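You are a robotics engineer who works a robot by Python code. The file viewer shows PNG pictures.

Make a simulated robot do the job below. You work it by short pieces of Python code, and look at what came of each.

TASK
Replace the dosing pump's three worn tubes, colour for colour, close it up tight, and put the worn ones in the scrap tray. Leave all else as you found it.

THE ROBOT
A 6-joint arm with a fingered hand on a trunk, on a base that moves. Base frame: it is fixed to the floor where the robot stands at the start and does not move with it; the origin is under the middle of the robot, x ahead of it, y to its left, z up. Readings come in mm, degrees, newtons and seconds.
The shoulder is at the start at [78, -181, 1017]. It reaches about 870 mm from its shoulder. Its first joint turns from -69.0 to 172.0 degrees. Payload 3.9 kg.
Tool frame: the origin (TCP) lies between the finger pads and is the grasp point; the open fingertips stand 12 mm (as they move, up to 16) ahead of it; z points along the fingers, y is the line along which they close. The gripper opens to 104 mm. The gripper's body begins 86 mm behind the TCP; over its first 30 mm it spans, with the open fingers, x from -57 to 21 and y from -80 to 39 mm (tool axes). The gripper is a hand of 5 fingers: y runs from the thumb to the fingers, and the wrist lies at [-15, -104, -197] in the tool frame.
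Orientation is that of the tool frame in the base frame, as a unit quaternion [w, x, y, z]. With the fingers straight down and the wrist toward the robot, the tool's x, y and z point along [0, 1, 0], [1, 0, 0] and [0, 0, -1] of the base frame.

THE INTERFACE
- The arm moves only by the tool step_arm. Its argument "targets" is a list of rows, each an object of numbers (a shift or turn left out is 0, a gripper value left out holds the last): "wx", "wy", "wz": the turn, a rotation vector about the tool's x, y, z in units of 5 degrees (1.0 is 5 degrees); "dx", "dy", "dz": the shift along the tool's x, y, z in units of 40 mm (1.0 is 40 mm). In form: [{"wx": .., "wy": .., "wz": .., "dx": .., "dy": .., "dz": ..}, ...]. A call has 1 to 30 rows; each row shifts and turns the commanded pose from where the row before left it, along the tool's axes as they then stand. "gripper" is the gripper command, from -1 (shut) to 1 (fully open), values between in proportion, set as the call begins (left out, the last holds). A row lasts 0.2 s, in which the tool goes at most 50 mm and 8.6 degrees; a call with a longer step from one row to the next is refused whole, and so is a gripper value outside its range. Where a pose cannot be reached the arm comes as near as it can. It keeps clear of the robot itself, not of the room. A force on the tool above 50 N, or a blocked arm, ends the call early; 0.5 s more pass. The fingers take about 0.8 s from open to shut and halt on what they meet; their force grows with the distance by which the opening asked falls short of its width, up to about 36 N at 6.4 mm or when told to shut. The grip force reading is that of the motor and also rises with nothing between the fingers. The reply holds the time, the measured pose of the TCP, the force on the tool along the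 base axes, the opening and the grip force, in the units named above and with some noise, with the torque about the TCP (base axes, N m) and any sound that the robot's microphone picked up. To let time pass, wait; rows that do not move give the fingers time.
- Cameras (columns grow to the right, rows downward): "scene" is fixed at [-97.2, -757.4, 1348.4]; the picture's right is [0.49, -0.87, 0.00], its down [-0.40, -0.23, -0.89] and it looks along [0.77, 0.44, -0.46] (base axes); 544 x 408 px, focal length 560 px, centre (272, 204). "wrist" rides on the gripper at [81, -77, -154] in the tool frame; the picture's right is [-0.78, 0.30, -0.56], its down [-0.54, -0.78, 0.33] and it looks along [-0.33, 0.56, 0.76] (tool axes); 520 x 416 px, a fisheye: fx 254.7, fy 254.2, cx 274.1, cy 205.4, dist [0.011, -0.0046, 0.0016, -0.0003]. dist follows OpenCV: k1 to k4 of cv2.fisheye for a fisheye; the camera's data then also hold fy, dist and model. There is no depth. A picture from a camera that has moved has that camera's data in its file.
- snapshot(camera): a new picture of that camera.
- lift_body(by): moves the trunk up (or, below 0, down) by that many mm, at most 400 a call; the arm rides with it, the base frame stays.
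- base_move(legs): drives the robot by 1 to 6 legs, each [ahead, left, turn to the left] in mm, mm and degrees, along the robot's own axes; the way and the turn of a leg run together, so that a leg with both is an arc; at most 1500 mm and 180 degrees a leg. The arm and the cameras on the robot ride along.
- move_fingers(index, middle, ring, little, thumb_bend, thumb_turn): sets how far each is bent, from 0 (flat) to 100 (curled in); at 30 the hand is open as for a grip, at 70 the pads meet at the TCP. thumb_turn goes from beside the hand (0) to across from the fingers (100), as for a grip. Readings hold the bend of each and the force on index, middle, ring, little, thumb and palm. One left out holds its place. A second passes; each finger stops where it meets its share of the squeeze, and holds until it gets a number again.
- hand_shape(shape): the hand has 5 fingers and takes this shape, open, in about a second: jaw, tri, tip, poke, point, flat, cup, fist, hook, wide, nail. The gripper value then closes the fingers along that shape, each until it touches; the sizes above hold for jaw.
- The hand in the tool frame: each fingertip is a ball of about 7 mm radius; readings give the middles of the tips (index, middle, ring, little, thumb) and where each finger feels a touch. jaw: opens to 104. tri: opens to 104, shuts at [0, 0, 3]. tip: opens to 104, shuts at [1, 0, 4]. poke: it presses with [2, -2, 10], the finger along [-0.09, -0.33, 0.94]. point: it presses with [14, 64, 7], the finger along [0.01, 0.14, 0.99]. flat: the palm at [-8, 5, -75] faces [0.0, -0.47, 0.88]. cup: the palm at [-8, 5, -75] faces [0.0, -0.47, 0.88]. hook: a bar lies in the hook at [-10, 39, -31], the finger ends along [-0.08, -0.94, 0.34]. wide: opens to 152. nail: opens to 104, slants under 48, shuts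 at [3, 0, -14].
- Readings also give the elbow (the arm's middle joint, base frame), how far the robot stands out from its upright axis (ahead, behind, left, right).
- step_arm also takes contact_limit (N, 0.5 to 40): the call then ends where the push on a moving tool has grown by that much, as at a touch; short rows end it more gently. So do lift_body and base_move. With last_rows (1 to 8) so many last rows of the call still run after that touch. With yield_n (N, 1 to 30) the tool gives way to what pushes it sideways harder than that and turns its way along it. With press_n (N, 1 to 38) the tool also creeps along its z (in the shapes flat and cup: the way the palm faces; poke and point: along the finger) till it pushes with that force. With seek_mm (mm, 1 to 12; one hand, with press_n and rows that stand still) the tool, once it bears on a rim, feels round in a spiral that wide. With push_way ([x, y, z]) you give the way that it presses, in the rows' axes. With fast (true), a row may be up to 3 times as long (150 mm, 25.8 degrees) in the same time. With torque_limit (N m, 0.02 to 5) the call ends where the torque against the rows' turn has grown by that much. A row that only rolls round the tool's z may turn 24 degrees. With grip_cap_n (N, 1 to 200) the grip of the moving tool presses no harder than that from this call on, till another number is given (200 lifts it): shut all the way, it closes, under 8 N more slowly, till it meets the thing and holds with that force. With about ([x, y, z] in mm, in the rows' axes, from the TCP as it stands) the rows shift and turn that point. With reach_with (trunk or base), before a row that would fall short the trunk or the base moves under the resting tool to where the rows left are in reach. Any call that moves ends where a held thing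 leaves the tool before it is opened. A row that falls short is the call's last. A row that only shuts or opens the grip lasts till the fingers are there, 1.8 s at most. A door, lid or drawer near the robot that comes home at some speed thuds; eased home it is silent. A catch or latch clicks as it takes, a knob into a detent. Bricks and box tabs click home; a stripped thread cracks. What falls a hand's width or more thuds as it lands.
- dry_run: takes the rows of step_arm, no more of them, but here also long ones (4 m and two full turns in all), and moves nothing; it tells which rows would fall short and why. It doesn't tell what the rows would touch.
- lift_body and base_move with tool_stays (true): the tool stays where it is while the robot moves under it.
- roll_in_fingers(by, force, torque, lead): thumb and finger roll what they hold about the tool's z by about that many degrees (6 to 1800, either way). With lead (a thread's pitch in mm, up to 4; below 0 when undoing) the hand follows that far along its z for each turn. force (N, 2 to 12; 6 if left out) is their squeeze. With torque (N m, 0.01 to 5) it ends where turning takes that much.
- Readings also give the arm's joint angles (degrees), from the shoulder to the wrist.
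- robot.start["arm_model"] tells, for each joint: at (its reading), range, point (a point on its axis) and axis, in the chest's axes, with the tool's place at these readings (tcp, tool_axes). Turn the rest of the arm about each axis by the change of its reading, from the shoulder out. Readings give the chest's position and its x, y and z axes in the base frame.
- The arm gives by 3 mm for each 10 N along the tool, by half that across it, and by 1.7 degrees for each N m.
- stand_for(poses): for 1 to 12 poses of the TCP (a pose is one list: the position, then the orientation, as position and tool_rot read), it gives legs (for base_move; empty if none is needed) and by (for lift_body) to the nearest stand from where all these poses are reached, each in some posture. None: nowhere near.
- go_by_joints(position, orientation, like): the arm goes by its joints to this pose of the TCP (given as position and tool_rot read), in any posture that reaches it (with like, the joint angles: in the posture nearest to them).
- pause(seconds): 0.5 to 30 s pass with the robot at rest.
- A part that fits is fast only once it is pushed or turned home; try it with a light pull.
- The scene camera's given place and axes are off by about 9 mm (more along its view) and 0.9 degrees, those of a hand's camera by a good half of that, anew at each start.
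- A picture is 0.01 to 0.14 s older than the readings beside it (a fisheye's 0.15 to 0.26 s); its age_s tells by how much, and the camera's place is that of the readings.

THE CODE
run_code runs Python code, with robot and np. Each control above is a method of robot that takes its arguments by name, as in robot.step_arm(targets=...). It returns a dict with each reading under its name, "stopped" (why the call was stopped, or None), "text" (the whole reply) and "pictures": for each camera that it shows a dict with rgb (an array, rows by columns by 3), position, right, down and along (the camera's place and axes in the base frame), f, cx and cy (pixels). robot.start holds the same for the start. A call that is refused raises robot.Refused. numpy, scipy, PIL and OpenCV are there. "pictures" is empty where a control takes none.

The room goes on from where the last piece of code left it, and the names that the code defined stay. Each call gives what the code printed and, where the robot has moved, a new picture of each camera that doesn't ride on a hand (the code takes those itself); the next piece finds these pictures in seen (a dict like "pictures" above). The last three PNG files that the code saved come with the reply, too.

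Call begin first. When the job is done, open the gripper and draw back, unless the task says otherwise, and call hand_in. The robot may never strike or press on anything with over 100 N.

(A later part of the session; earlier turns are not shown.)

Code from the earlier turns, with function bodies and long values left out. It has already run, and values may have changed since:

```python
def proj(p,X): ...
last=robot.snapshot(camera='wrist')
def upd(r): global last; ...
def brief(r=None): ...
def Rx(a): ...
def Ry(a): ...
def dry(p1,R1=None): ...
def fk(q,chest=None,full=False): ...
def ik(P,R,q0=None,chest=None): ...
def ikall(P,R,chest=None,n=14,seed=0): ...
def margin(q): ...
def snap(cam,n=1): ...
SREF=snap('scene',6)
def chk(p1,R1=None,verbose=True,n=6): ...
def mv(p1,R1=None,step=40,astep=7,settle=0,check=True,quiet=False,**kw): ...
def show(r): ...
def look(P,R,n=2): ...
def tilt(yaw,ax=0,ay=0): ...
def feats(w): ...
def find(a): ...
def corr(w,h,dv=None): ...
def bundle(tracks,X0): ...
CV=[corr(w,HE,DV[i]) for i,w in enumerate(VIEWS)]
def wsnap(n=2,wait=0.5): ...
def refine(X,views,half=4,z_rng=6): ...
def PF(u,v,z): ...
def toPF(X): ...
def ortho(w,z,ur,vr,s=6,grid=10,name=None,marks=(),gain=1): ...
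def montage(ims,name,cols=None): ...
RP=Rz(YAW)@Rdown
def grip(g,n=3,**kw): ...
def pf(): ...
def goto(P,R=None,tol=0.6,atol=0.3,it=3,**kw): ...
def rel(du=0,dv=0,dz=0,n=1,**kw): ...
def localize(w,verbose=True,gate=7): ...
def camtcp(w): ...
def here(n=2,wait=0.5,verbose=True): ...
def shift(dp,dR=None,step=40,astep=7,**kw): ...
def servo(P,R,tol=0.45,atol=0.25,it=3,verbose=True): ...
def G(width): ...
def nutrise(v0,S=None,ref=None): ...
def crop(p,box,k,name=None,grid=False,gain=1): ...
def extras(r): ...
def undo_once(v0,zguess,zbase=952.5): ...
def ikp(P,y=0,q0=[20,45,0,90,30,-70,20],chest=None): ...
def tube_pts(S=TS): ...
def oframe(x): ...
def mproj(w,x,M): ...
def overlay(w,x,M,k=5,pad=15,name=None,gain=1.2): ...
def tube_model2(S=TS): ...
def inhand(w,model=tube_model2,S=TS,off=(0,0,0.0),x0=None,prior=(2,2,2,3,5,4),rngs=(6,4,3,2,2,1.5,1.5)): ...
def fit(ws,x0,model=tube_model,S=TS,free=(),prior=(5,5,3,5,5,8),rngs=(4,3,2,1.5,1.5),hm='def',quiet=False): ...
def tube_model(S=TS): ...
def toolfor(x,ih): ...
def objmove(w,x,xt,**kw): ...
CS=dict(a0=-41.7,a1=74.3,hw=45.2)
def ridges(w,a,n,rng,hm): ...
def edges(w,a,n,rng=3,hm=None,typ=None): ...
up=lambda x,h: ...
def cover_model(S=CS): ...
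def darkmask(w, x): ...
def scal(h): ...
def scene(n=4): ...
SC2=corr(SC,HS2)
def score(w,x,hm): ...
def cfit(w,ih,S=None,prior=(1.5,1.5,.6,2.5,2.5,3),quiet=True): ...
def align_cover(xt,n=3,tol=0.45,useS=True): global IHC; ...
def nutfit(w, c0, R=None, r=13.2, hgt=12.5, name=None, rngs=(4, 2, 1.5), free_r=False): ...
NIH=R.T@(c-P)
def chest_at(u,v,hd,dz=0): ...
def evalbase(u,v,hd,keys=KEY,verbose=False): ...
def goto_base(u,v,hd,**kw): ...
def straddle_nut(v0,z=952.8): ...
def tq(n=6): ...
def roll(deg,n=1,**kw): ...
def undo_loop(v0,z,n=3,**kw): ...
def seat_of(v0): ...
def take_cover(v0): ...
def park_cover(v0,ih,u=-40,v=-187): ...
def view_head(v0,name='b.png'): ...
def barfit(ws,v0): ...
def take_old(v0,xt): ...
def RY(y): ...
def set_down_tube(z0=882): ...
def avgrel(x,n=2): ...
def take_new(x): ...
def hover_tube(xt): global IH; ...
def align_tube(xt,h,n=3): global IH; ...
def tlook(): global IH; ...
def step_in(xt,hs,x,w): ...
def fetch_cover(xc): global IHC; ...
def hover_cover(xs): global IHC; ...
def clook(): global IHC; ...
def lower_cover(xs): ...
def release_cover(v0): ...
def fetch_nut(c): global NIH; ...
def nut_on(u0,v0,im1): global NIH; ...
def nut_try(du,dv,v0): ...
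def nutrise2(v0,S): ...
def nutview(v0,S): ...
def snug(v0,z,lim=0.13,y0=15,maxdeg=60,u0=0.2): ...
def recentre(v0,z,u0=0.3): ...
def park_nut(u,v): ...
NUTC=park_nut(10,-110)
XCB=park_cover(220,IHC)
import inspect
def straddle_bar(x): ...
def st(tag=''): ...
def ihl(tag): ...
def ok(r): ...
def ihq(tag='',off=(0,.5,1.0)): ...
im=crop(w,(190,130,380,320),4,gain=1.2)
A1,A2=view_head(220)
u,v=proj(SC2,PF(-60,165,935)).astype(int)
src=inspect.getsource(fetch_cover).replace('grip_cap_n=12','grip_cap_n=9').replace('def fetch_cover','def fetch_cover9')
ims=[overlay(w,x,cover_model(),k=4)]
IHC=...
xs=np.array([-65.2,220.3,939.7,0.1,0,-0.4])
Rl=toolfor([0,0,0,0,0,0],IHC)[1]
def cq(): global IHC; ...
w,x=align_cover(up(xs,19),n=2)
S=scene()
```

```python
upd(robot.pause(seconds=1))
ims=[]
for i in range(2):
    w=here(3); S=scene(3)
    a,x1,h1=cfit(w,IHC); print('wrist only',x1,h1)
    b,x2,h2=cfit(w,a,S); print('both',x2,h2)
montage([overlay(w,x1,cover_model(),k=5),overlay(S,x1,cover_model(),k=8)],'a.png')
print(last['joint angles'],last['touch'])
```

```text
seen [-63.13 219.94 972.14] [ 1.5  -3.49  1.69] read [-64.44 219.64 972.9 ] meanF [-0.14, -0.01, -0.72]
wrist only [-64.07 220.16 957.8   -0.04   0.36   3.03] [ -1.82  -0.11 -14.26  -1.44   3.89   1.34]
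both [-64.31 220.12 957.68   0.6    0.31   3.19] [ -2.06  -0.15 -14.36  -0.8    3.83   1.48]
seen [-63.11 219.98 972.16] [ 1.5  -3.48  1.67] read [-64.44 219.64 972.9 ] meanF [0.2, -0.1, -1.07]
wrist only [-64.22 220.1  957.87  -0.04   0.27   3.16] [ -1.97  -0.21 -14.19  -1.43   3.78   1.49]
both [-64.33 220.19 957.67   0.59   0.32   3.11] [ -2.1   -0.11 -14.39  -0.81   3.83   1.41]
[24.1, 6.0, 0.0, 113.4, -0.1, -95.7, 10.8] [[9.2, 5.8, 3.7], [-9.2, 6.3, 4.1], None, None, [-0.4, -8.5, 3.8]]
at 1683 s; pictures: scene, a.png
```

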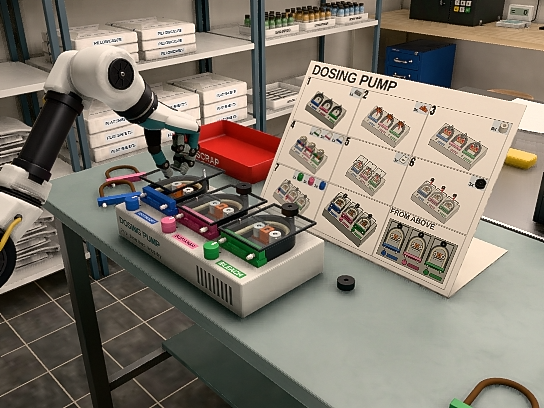

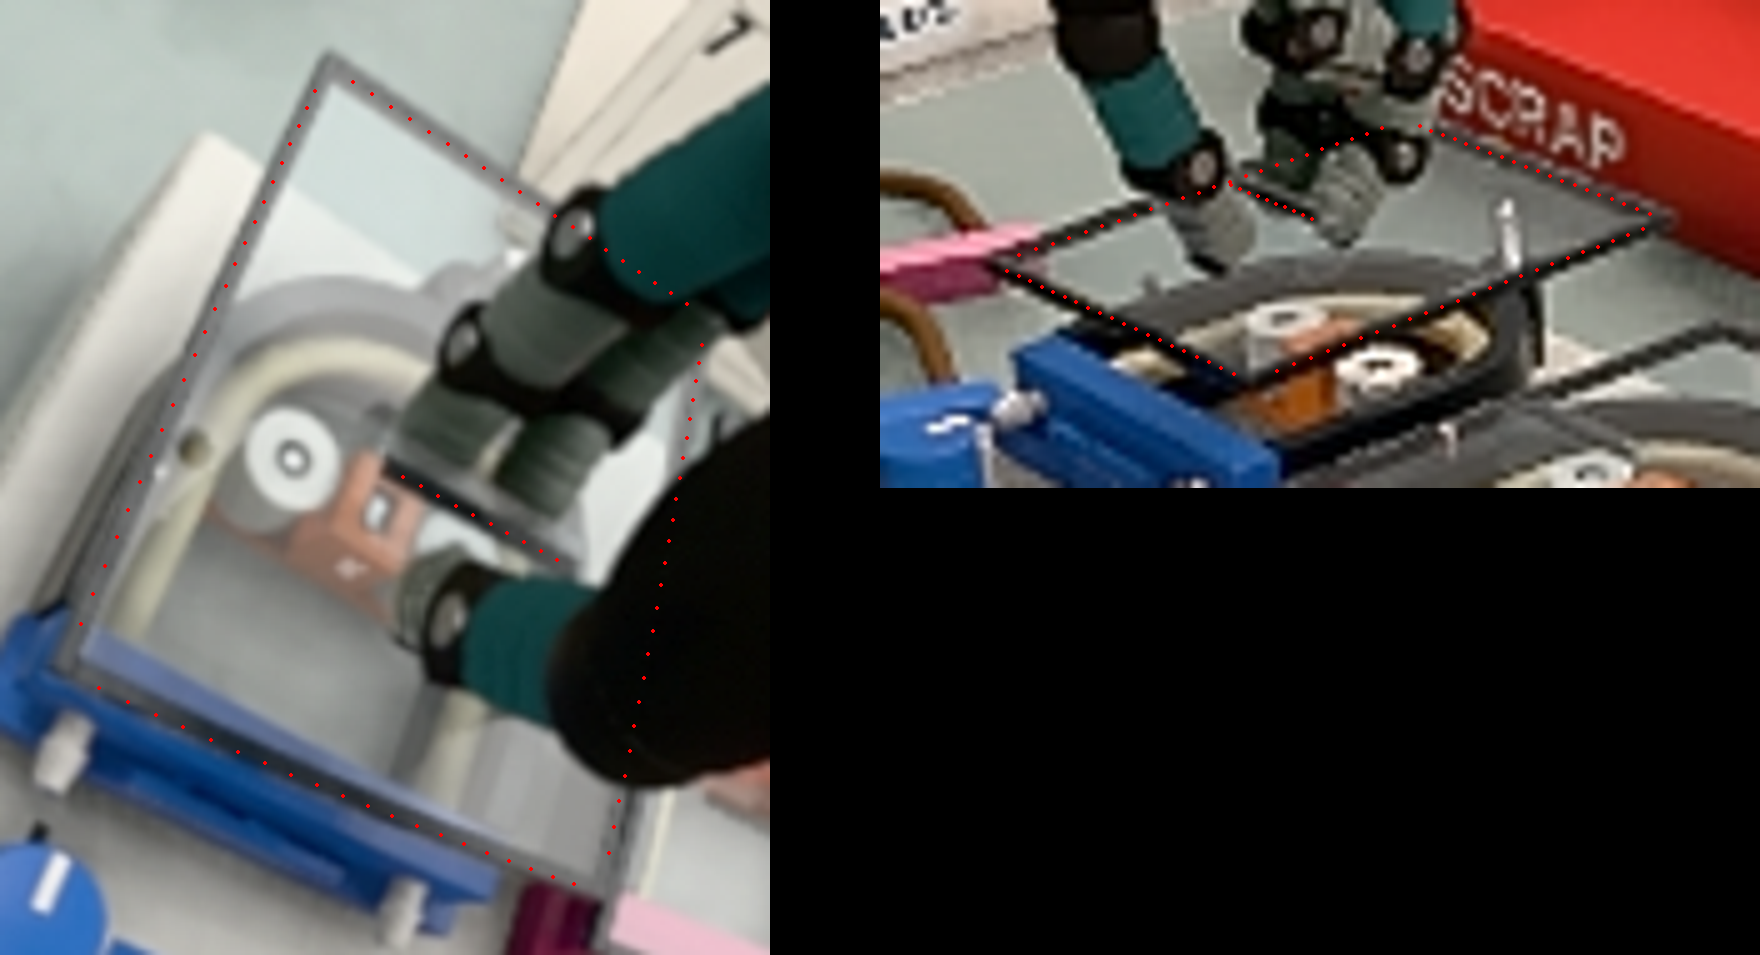

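```python
IHC=b
objmove(w,x2,up(xs,18)); w,x=align_cover(up(xs,18),n=3)
w,S,x=clook()
montage([overlay(w,x,cover_model(),k=5),overlay(S,x,cover_model(),k=8)],'a.png')
```

```text
cover [-66.5  219.29 957.95  -0.01   0.38   0.52] inhand [ -2.28  -0.31 -13.86  -0.6    4.     1.98] F [0.01, -0.15, -0.6] [5.0, 4.1, 0.0, 0.0, 9.1, 0.1]
cover [-64.03 221.01 957.93   0.24  -0.07  -1.04] inhand [ -2.24  -0.08 -14.22  -0.48   4.14   1.4 ] F [-0.27, -0.18, -0.55] [4.9, 3.4, 0.0, 0.0, 8.4, 0.1]
cover [-65.93 219.92 957.02   0.14  -0.02  -0.62] inhand [ -2.37  -0.05 -14.12  -0.58   4.08   1.32] F [-0.16, 0.49, -0.25] [4.9, 3.5, 0.1, 0.1, 8.4, 0.1]
cover [-65.83 219.98 957.05   0.11   0.03  -0.46] F [0.06, -0.23, -0.46]
at 1687 s; pictures: scene, a.png
```

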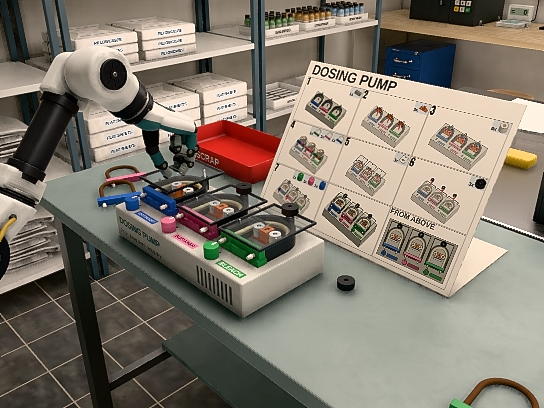

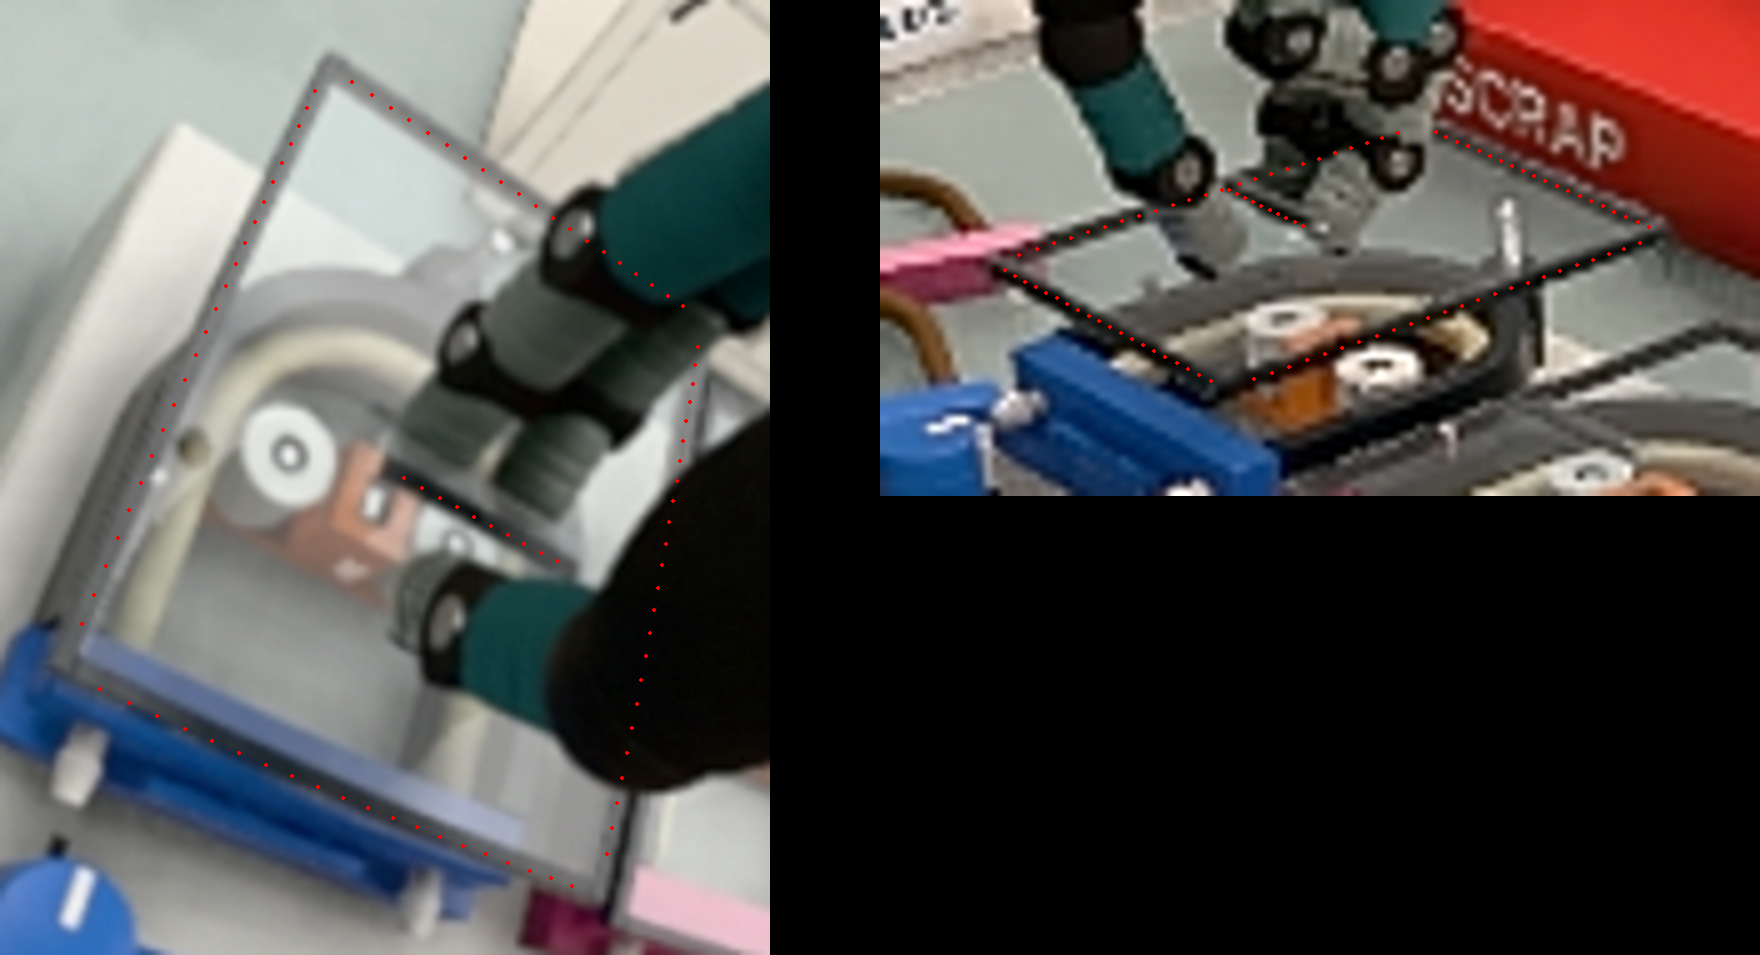

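```python
w,x=lower_cover(xs); brief()
```

```text
cover [-65.29 220.86 948.91   0.1    0.    -0.86] F [0.28, -0.46, -0.54]
cover [-65.3  220.43 946.76   0.23   0.08  -0.34] inhand [ -2.51   0.21 -14.12  -0.56   4.11   1.12] F [-0.37, 0.35, -0.79] [5.0, 3.5, 0.0, 0.0, 8.2, 0.1]
  >> ["stopped in row 12: the force on the tool changed by as much as was asked; the commanded pose now lies on the row's line, as far along as the tool got"]
cover [-65.91 219.28 939.9    0.92   0.     0.75] F [0.41, -0.28, -0.42]
t 1694.3 pos [593.2, -165.7, 954.1] F [-0.1, -0.2, -0.4] T [0.0, 0.02, -0.02] w 8.1 ff [5.1, 3.7, 0.1, 0.1, 8.6, 0.0] stop None
at 1694 s; pictures: scene, a.png
```

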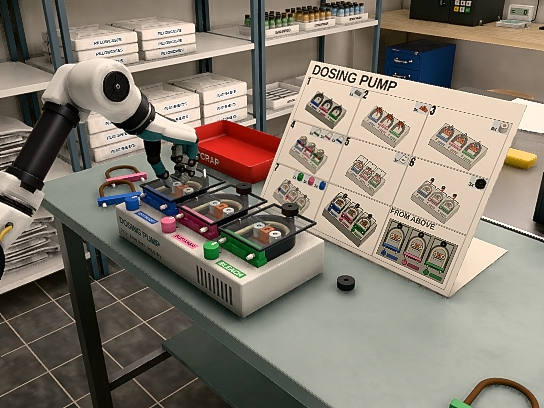

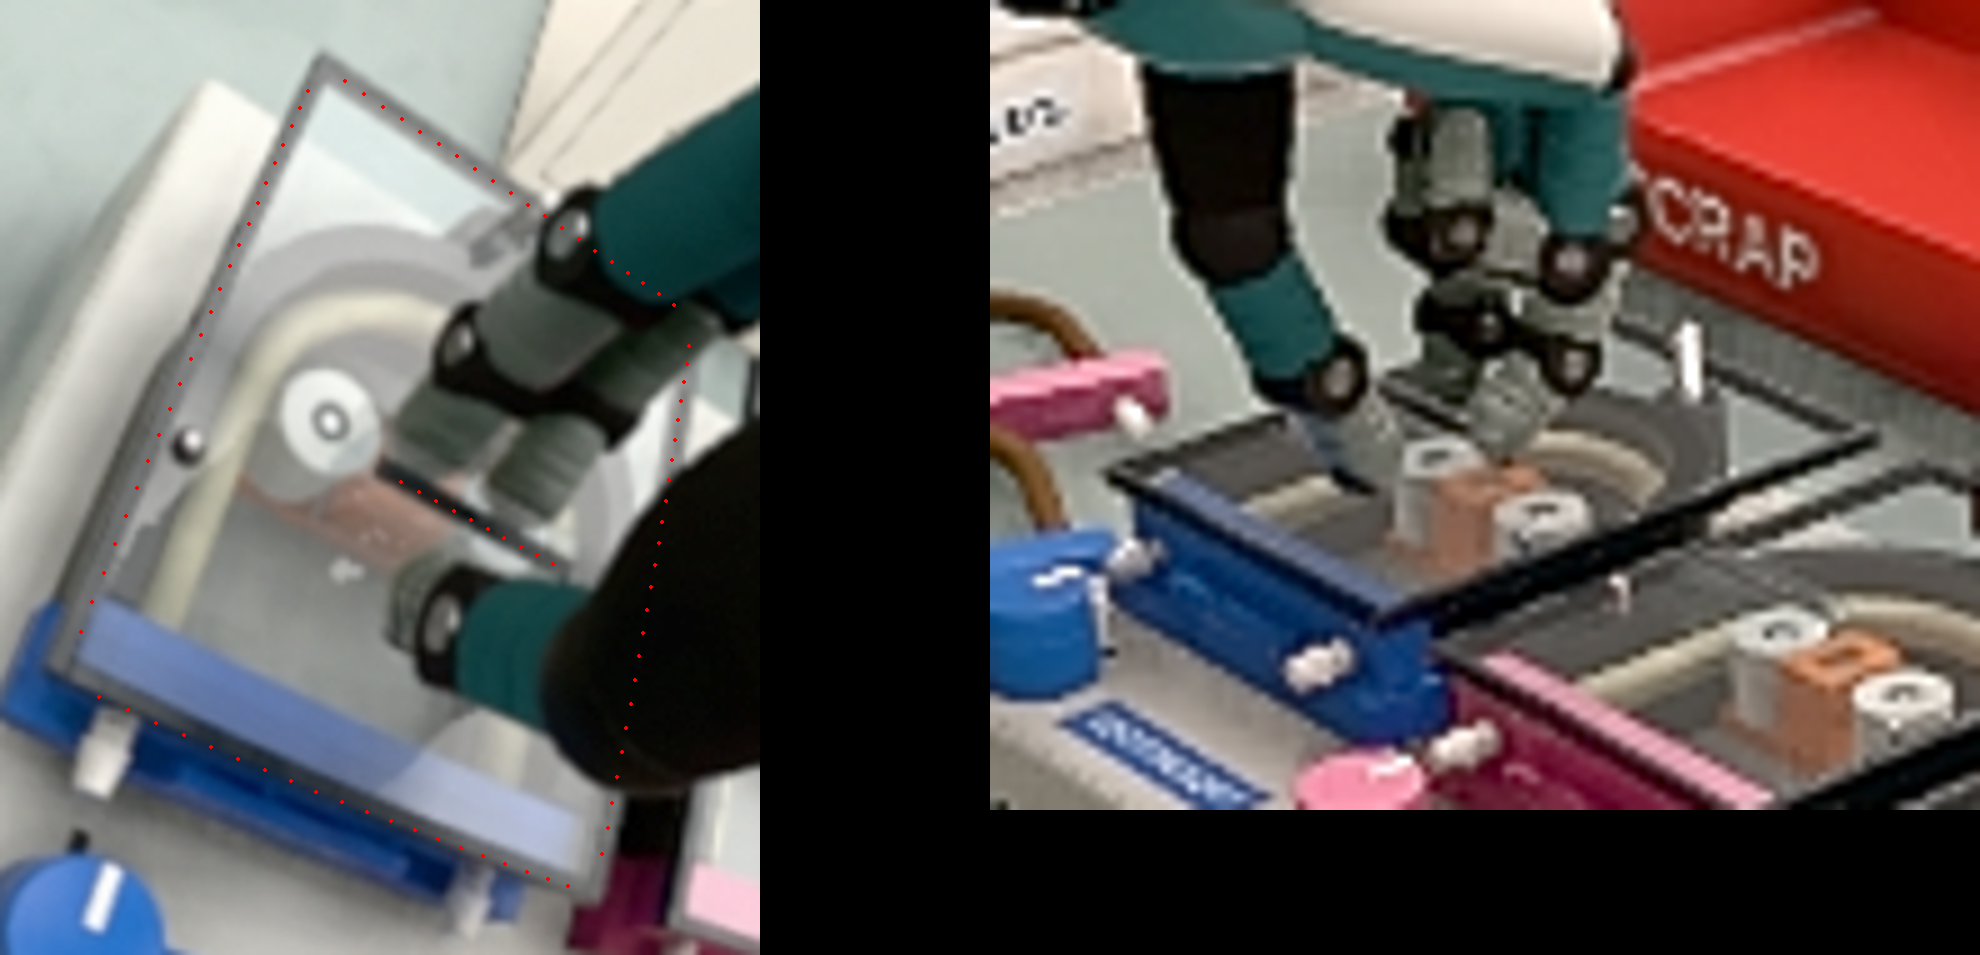

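```python
release_cover(220)
w=here(3); S=scene(4)
print(fit([w,S],xs,cover_model,CS,prior=(1.5,1.5,1.5,2,2,2),rngs=(3,2,1.5,1),quiet=True))
```

```text
seen [-31.17 141.91 992.05] [ 0.02 -0.08 -0.04] read [-32.2  140.85 991.2 ] meanF [0.14, -0.17, -0.39]
seen [-31.29 141.92 991.97] [-0.   -0.08 -0.06] read [-32.26 141.04 991.1 ] meanF [0.31, 0.24, 0.06]
[-65.8  219.27 939.88   0.79  -0.44  -0.21]
at 1699 s; pictures: scene, b.png
```

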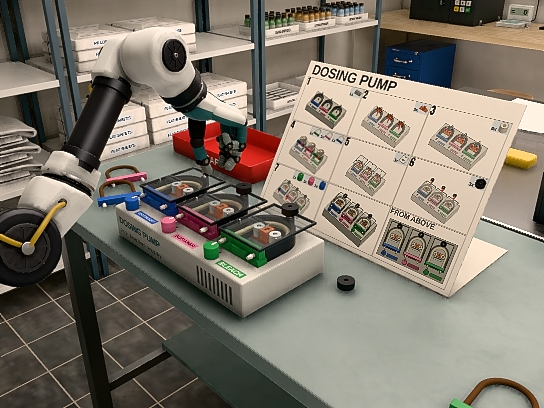

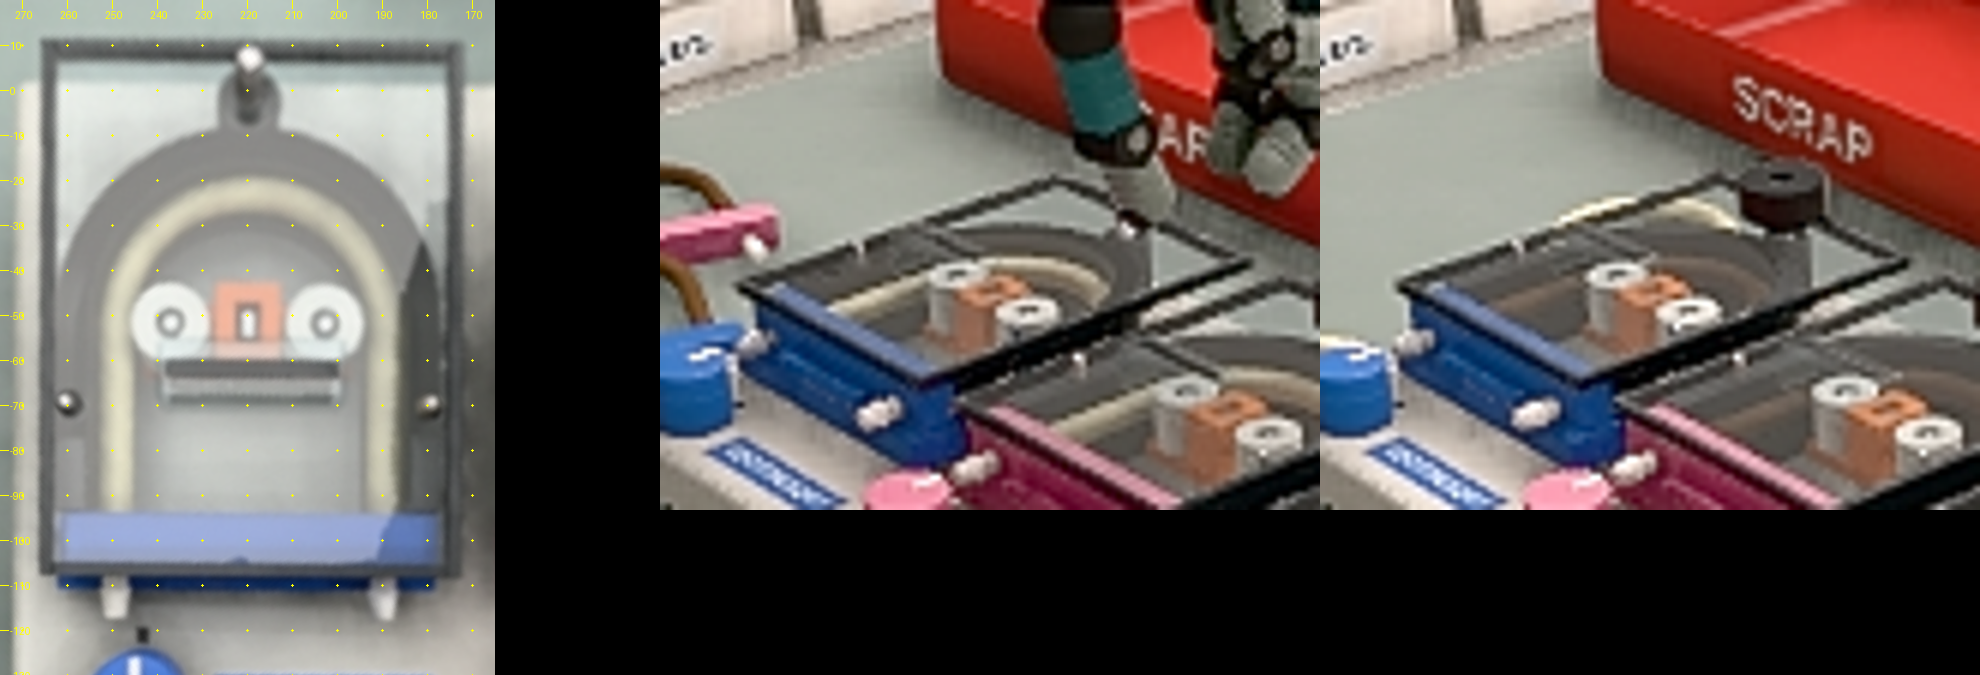

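```python
print(toPF(NUTC))
im1=fetch_nut(NUTC)
w=wsnap(2); montage([im1,crop(w,(190,130,380,320),4,gain=1.2)],'a.png'); brief()
```

```text
[   9.74 -109.5   863.  ]
seen [  10.84 -111.32  879.5 ] [-0.16  0.09  0.  ] read [  10.72 -112.57  879.4 ] meanF [0.34, -0.36, -0.21]
rel [ -1.23   1.83 -16.3 ]
  >> ["stopped in row 14: the force on the tool changed by as much as was asked; the commanded pose now lies on the row's line, as far along as the tool got"]
t 1709.7 pos [569.9, -502.2, 862.3] F [-0.6, 0.4, 1.3] T [0.02, -0.02, 0.01] w 42.4 ff [0.0, 0.0, 0.0, 0.1, 0.6, 0.0] stop stopped in row 14: the force on the tool changed by as much as was asked; the commanded pose now lies on the row's line, as far along as the tool got
seen [   9.66 -108.92  862.48] [-0.09 -0.48  0.04] read [   7.8 -110.1  862.3] meanF [0.12, 0.47, 0.76]
rel [ 0.44 -0.64  0.72]
t 1713.5 pos [570.0, -503.4, 861.5] F [0.5, 0.3, 0.0] T [-0.02, 0.02, -0.02] w 23.5 ff [5.3, 0.1, 0.0, 0.1, 5.4, 0.0] stop None
[[-0.2, 18.6, 4.2], [-8.7, -2.4, -58.4], [-25.0, -5.0, -63.9], [-37.0, -6.1, -69.4], [0.2, -17.3, 3.7]] [[1.1, 13.4, 3.8], None, None, None, [-0.4, -11.5, 2.1]] [0.02, -0.23, -0.21]
nut in tool [ 0.38  2.62 -0.28]
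t 1717.1 pos [573.5, -503.1, 993.4] F [0.2, 0.3, -0.1] T [0.01, 0.01, 0.02] w 23.5 ff [5.1, 0.0, 0.0, 0.1, 5.2, 0.1] stop None
at 1717 s; pictures: scene, a.png
```

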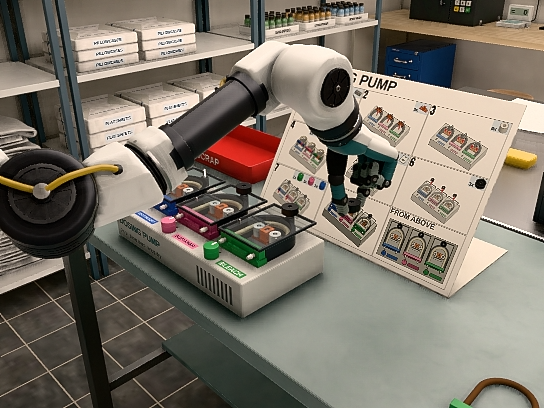

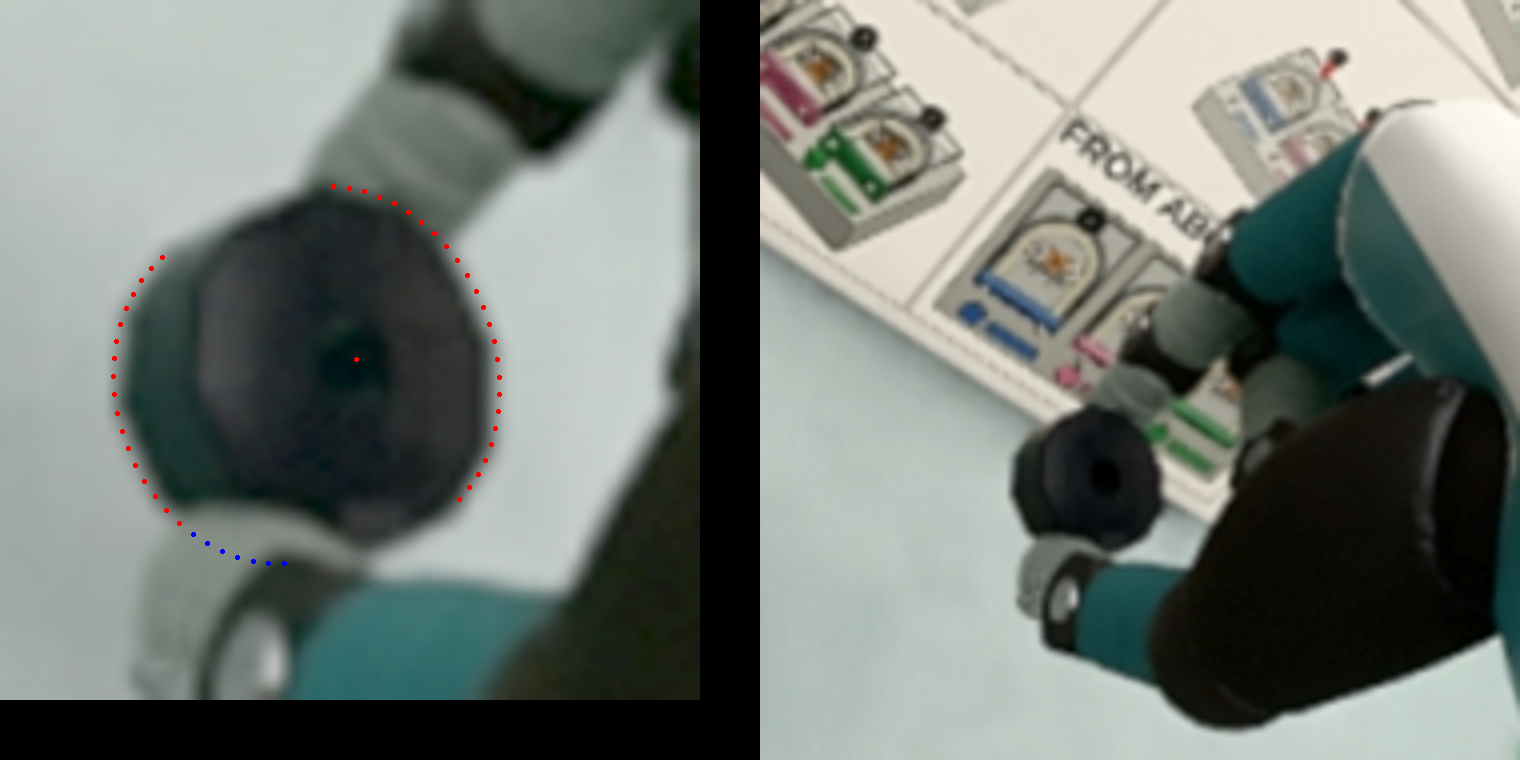

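```python
ok(mv(PF(0.9,219.1,992),RP,step=15,quiet=True))
P=nut_on(0.8,219.2,im1); print(toPF(P))
```

```text
servo [ -2.36 218.69 975.07] [ 0.32 -0.14  0.01]
nut in tool [ 0.05  2.67 -0.28]
servo [ -1.3  219.39 967.65] [ 0.07 -0.27 -0.06]
  >> ["stopped in row 17: the force on the tool changed by as much as was asked; the commanded pose now lies on the row's line, as far along as the tool got"]
t 1732.9 pos [653.6, -184.5, 956.0] F [-0.2, -0.3, 0.5] T [0.01, -0.01, 0.02] w 23.5 ff [5.0, 0.0, 0.0, 0.0, 5.7, 0.0] stop stopped in row 17: the force on the tool changed by as much as was asked; the commanded pose now lies on the row's line, as far along as the tool got
seen [ -1.2  218.63 956.9 ] [ 0.09 -0.35  0.03] read [ -1.98 218.59 956.1 ] meanF [0.14, -0.72, -0.05]
nut in tool [-0.51  2.76 -0.28] nut [  1.55 218.11 957.2 ]
[ -1.2  218.63 956.9 ]
at 1733 s; pictures: scene
```

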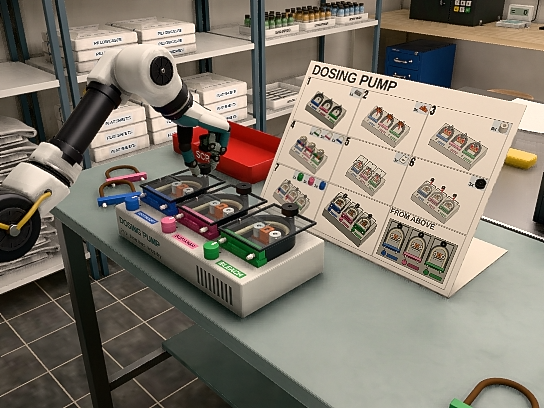

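```python
w=here(); P,R=camtcp(w); c,im0=nutfit(w,P+R@NIH)
rel(1.0,0.8,-0.8); upd(robot.pause(seconds=.5)); print(pf(),last['mean force'],last['finger forces'])
r=upd(robot.roll_in_fingers(by=540,lead=1.0,force=6,torque=0.12)); print(extras(r)); brief()
grip(G(40),3)
w=here(); c,im=nutfit(w,PF(0.3,220,955.5)); print(toPF(c))
S=scene(4); print(nutrise2(220,S)); montage([im0,im,nutview(220,S)],'a.png',cols=2)
```

```text
seen [ -1.19 218.58 956.68] [ 0.07 -0.36  0.02] read [ -2.14 218.43 956.1 ] meanF [1.6, -0.83, -0.14]
(array([ -1.16, 218.62, 955.7 ]), array([ 0.07, -0.48, -0.13])) [-0.11, -1.09, 1.15] [5.6, 0.0, 0.0, 0.0, 5.2, 0.1]
['fingers rolled: 542.0', 'strokes: 14']
t 1763.2 pos [654.3, -184.0, 955.2] F [-0.2, 1.1, -0.5] T [0.03, -0.01, 0.0] w 25.8 ff [0.0, 0.0, 0.1, 0.0, 0.0, 0.1] stop None
seen [ -0.22 219.48 954.23] [ 0.07 -0.33 -0.  ] read [ -1.01 219.19 955.3 ] meanF [-0.09, 0.09, -0.13]
[  1.04 218.64 955.5 ]
(2.42, np.float64(-0.5))
at 1765 s; pictures: scene, a.png
```

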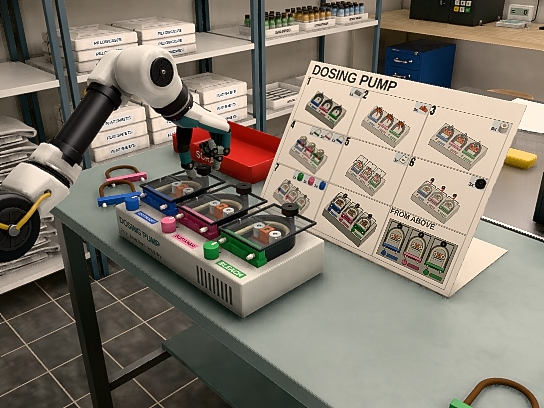

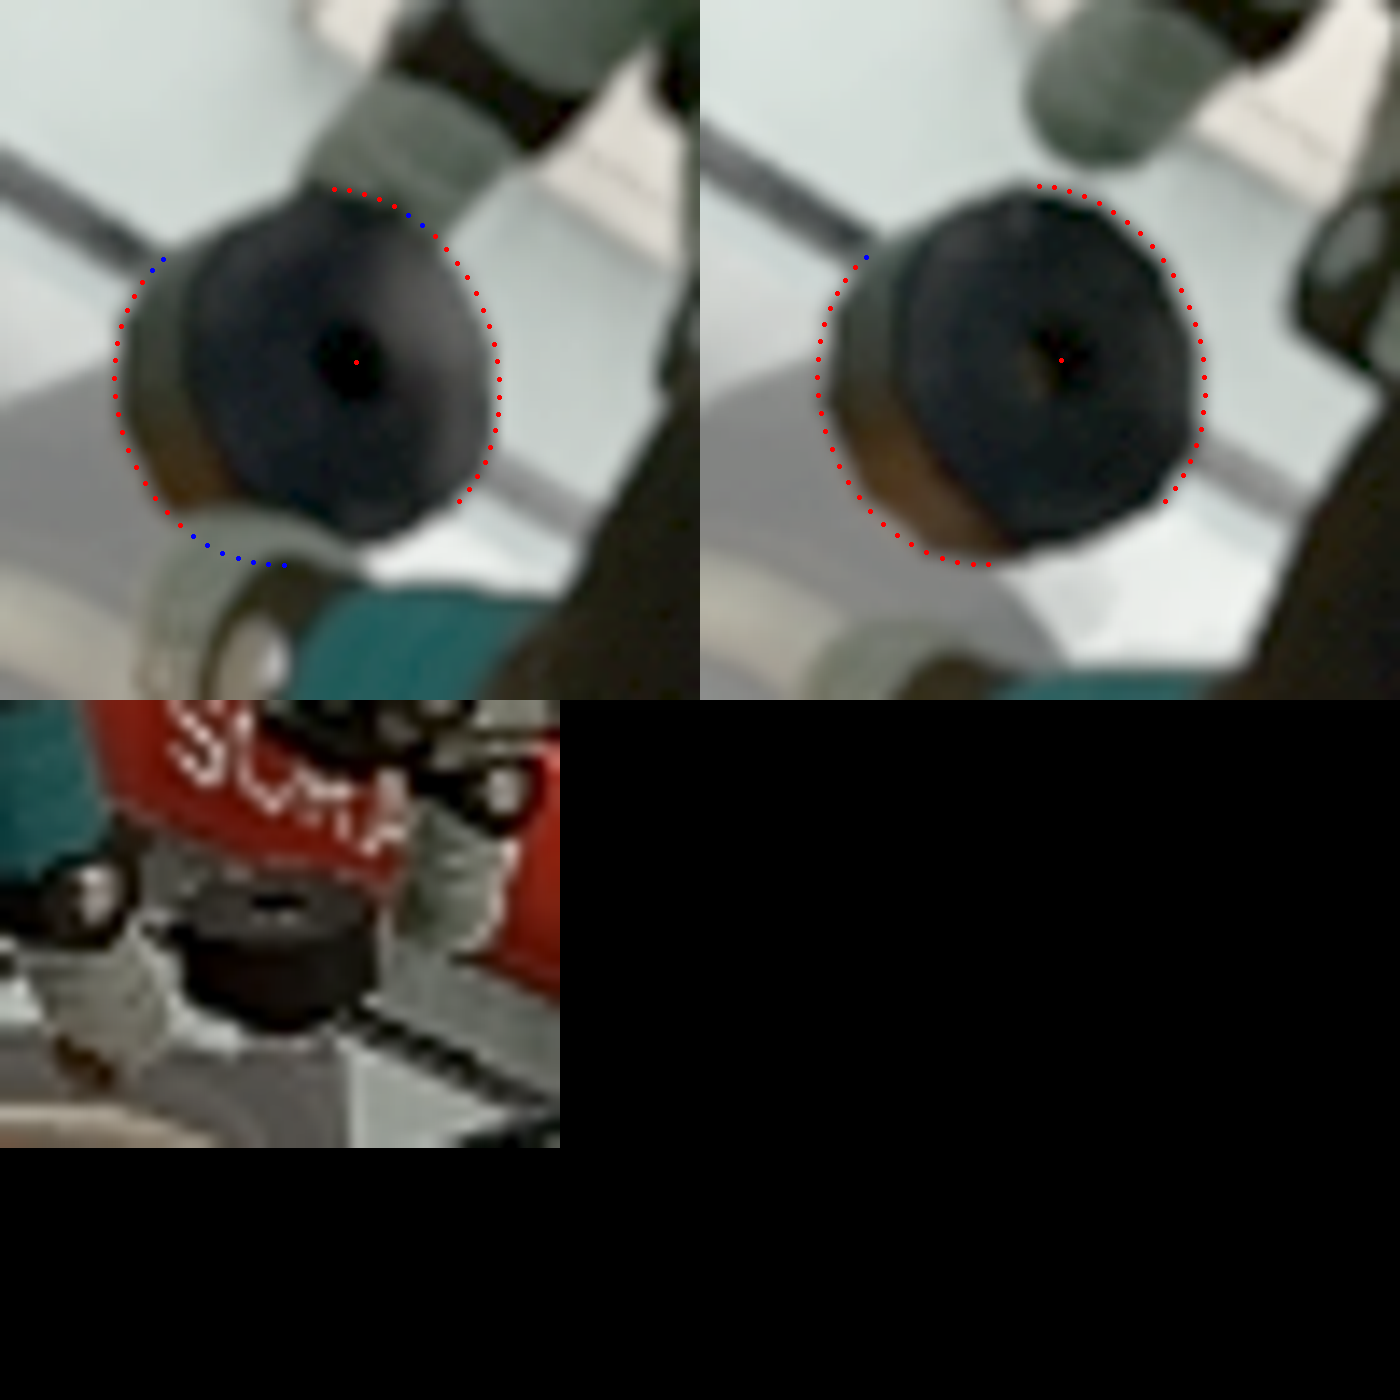

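```python
servo(PF(0.3,219.8,955.5),RP)
r=upd(robot.roll_in_fingers(by=900,lead=1.0,force=6,torque=0.12)); print(extras(r)); brief()
grip(G(40),3)
S=scene(4); print(nutrise2(220,S)); montage([nutview(220,S),nutview(220,SREF)],'a.png')
```

```text
servo [  0.91 220.22 954.44] [ 0.14 -0.19  0.04]
['fingers rolled: 584.0', 'strokes: 17', 'stopped: the twist at the wrist rose to the torque asked for']
t 1816.3 pos [656.2, -183.9, 953.1] F [-0.2, -0.2, -0.7] T [0.0, 0.0, 0.03] w 34.5 ff [0.0, 0.0, 0.1, 0.1, 0.0, 0.0] stop the twist at the wrist rose to the torque asked for
(0.48, np.float64(-0.25))
at 1817 s; pictures: scene, a.png
```

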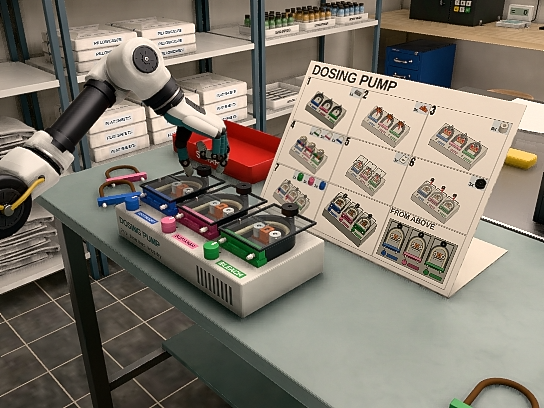

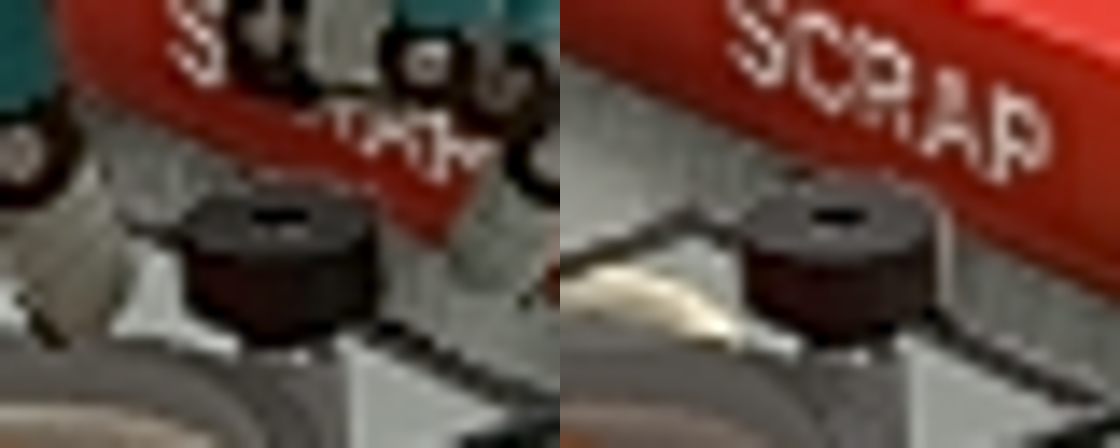

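```python
print(pf())
snug(220,953.8)
print(pf())
S=scene(4); print(nutrise2(220,S)); montage([nutview(220,S),nutview(220,SREF)],'a.png')
```

```text
(array([  0.59, 219.76, 953.  ]), array([  0.9 ,   1.21, -32.58]))
servo [ -0.12 220.04 954.39] [ 0.44  0.11 14.92]
start [-0.01 -0.01  0.04] [-0.37 -0.19  0.  ] [12.2, 0.0, 0.0, 0.0, 12.7, 0.0]
torque per 2 deg [0.084, 0.126, 0.198] [-2.13  0.45 -0.19] [13.2, 0.1, 0.0, 0.0, 15.3, 0.0] []
(array([ -1.01, 220.96, 952.5 ]), array([ 0.28, -0.21,  9.07]))
(0.48, np.float64(-0.5))
at 1839 s; pictures: scene, a.png
```

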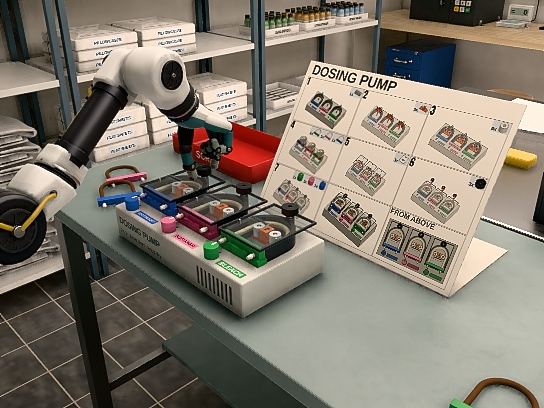

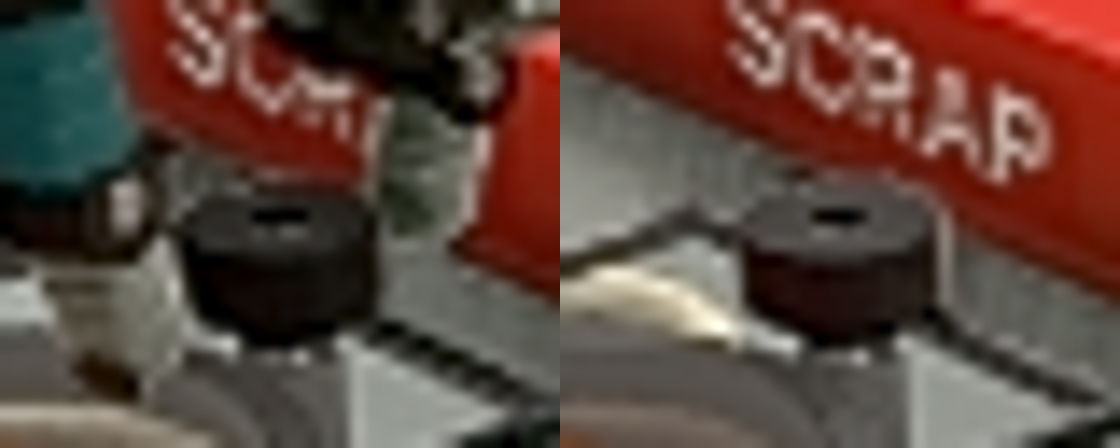

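```python
shift(np.array([0,0,35.]),step=6)
mv(PF(0,110,990),RP,step=20,quiet=True); mv(PF(0,0,988),RP,step=20,quiet=True)
S0=scene(4); print([nutrise2(v,S0) for v in (0,110,220)])
w=straddle_nut(0,952.8)
snug(0,952.8)
S=scene(4); print(nutrise2(0,S)); montage([nutview(0,S),nutview(0,SREF),nutview(220,S)],'a.png')
```

```text
[(-0.0, np.float64(0.0)), (-0.0, np.float64(0.0)), (-0.0, np.float64(-0.125))]
servo [ -0.57   0.3  970.4 ] [-0.16  0.06 -0.19]
nut [ -0.08  -0.96 952.5 ]
  >> ["stopped in row 10: the force on the tool changed by as much as was asked; the commanded pose now lies on the row's line, as far along as the tool got"]
t 1851.2 pos [592.1, -394.4, 951.0] F [-0.3, 0.2, 1.5] T [0.02, 0.03, 0.01] w 41.9 ff [0.0, 0.0, 0.0, 0.0, 0.6, 0.1] stop stopped in row 10: the force on the tool changed by as much as was asked; the commanded pose now lies on the row's line, as far along as the tool got
servo [ -0.88  -0.13 953.4 ] [0.14 0.14 0.05]
servo [  0.13   0.66 952.61] [-0.12  0.22 15.02]
start [ 0.01  0.03 -0.06] [-2.08  1.07 -0.1 ] [11.9, 0.1, 0.0, 0.0, 14.5, 0.1]
torque per 2 deg [-0.03, 0.012, 0.048, 0.082, 0.122, 0.158] [-2.41  1.67  0.12] [11.1, 0.0, 0.1, 0.1, 13.7, 0.1] []
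(0.21, np.float64(0.0))
at 1884 s; pictures: scene, a.png
```

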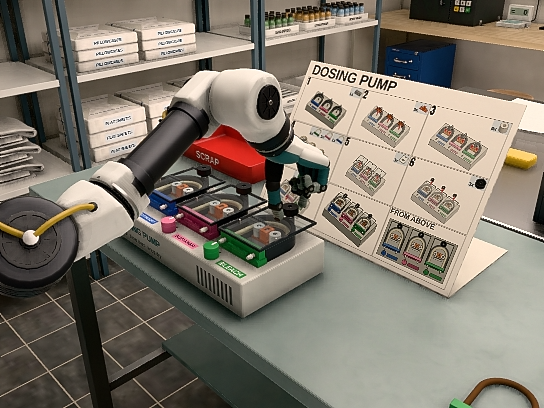

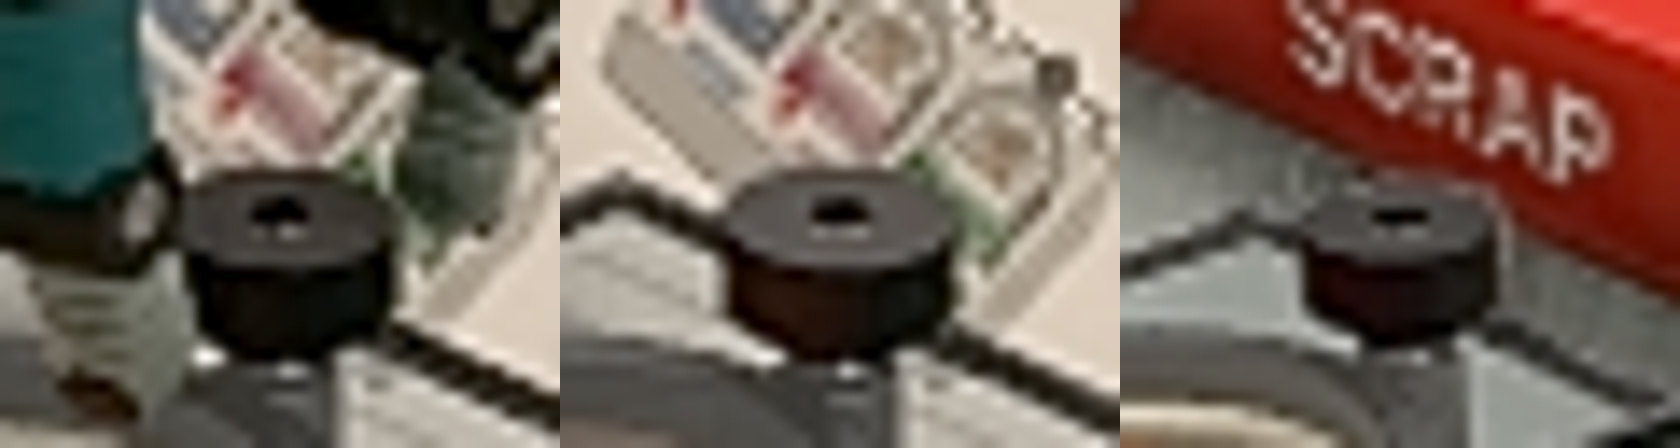

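```python
shift(np.array([0,0,35.]),step=6)
mv(PF(-20,60,995),RP,step=20,quiet=True)
w=wsnap(4); S=scene(6)
montage([crop(SREF,(255,50,535,305),6)],'a.png')
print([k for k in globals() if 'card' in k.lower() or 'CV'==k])
print(type(CV), len(CV))
```

```text
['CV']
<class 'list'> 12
at 1887 s; pictures: scene, a.png
```

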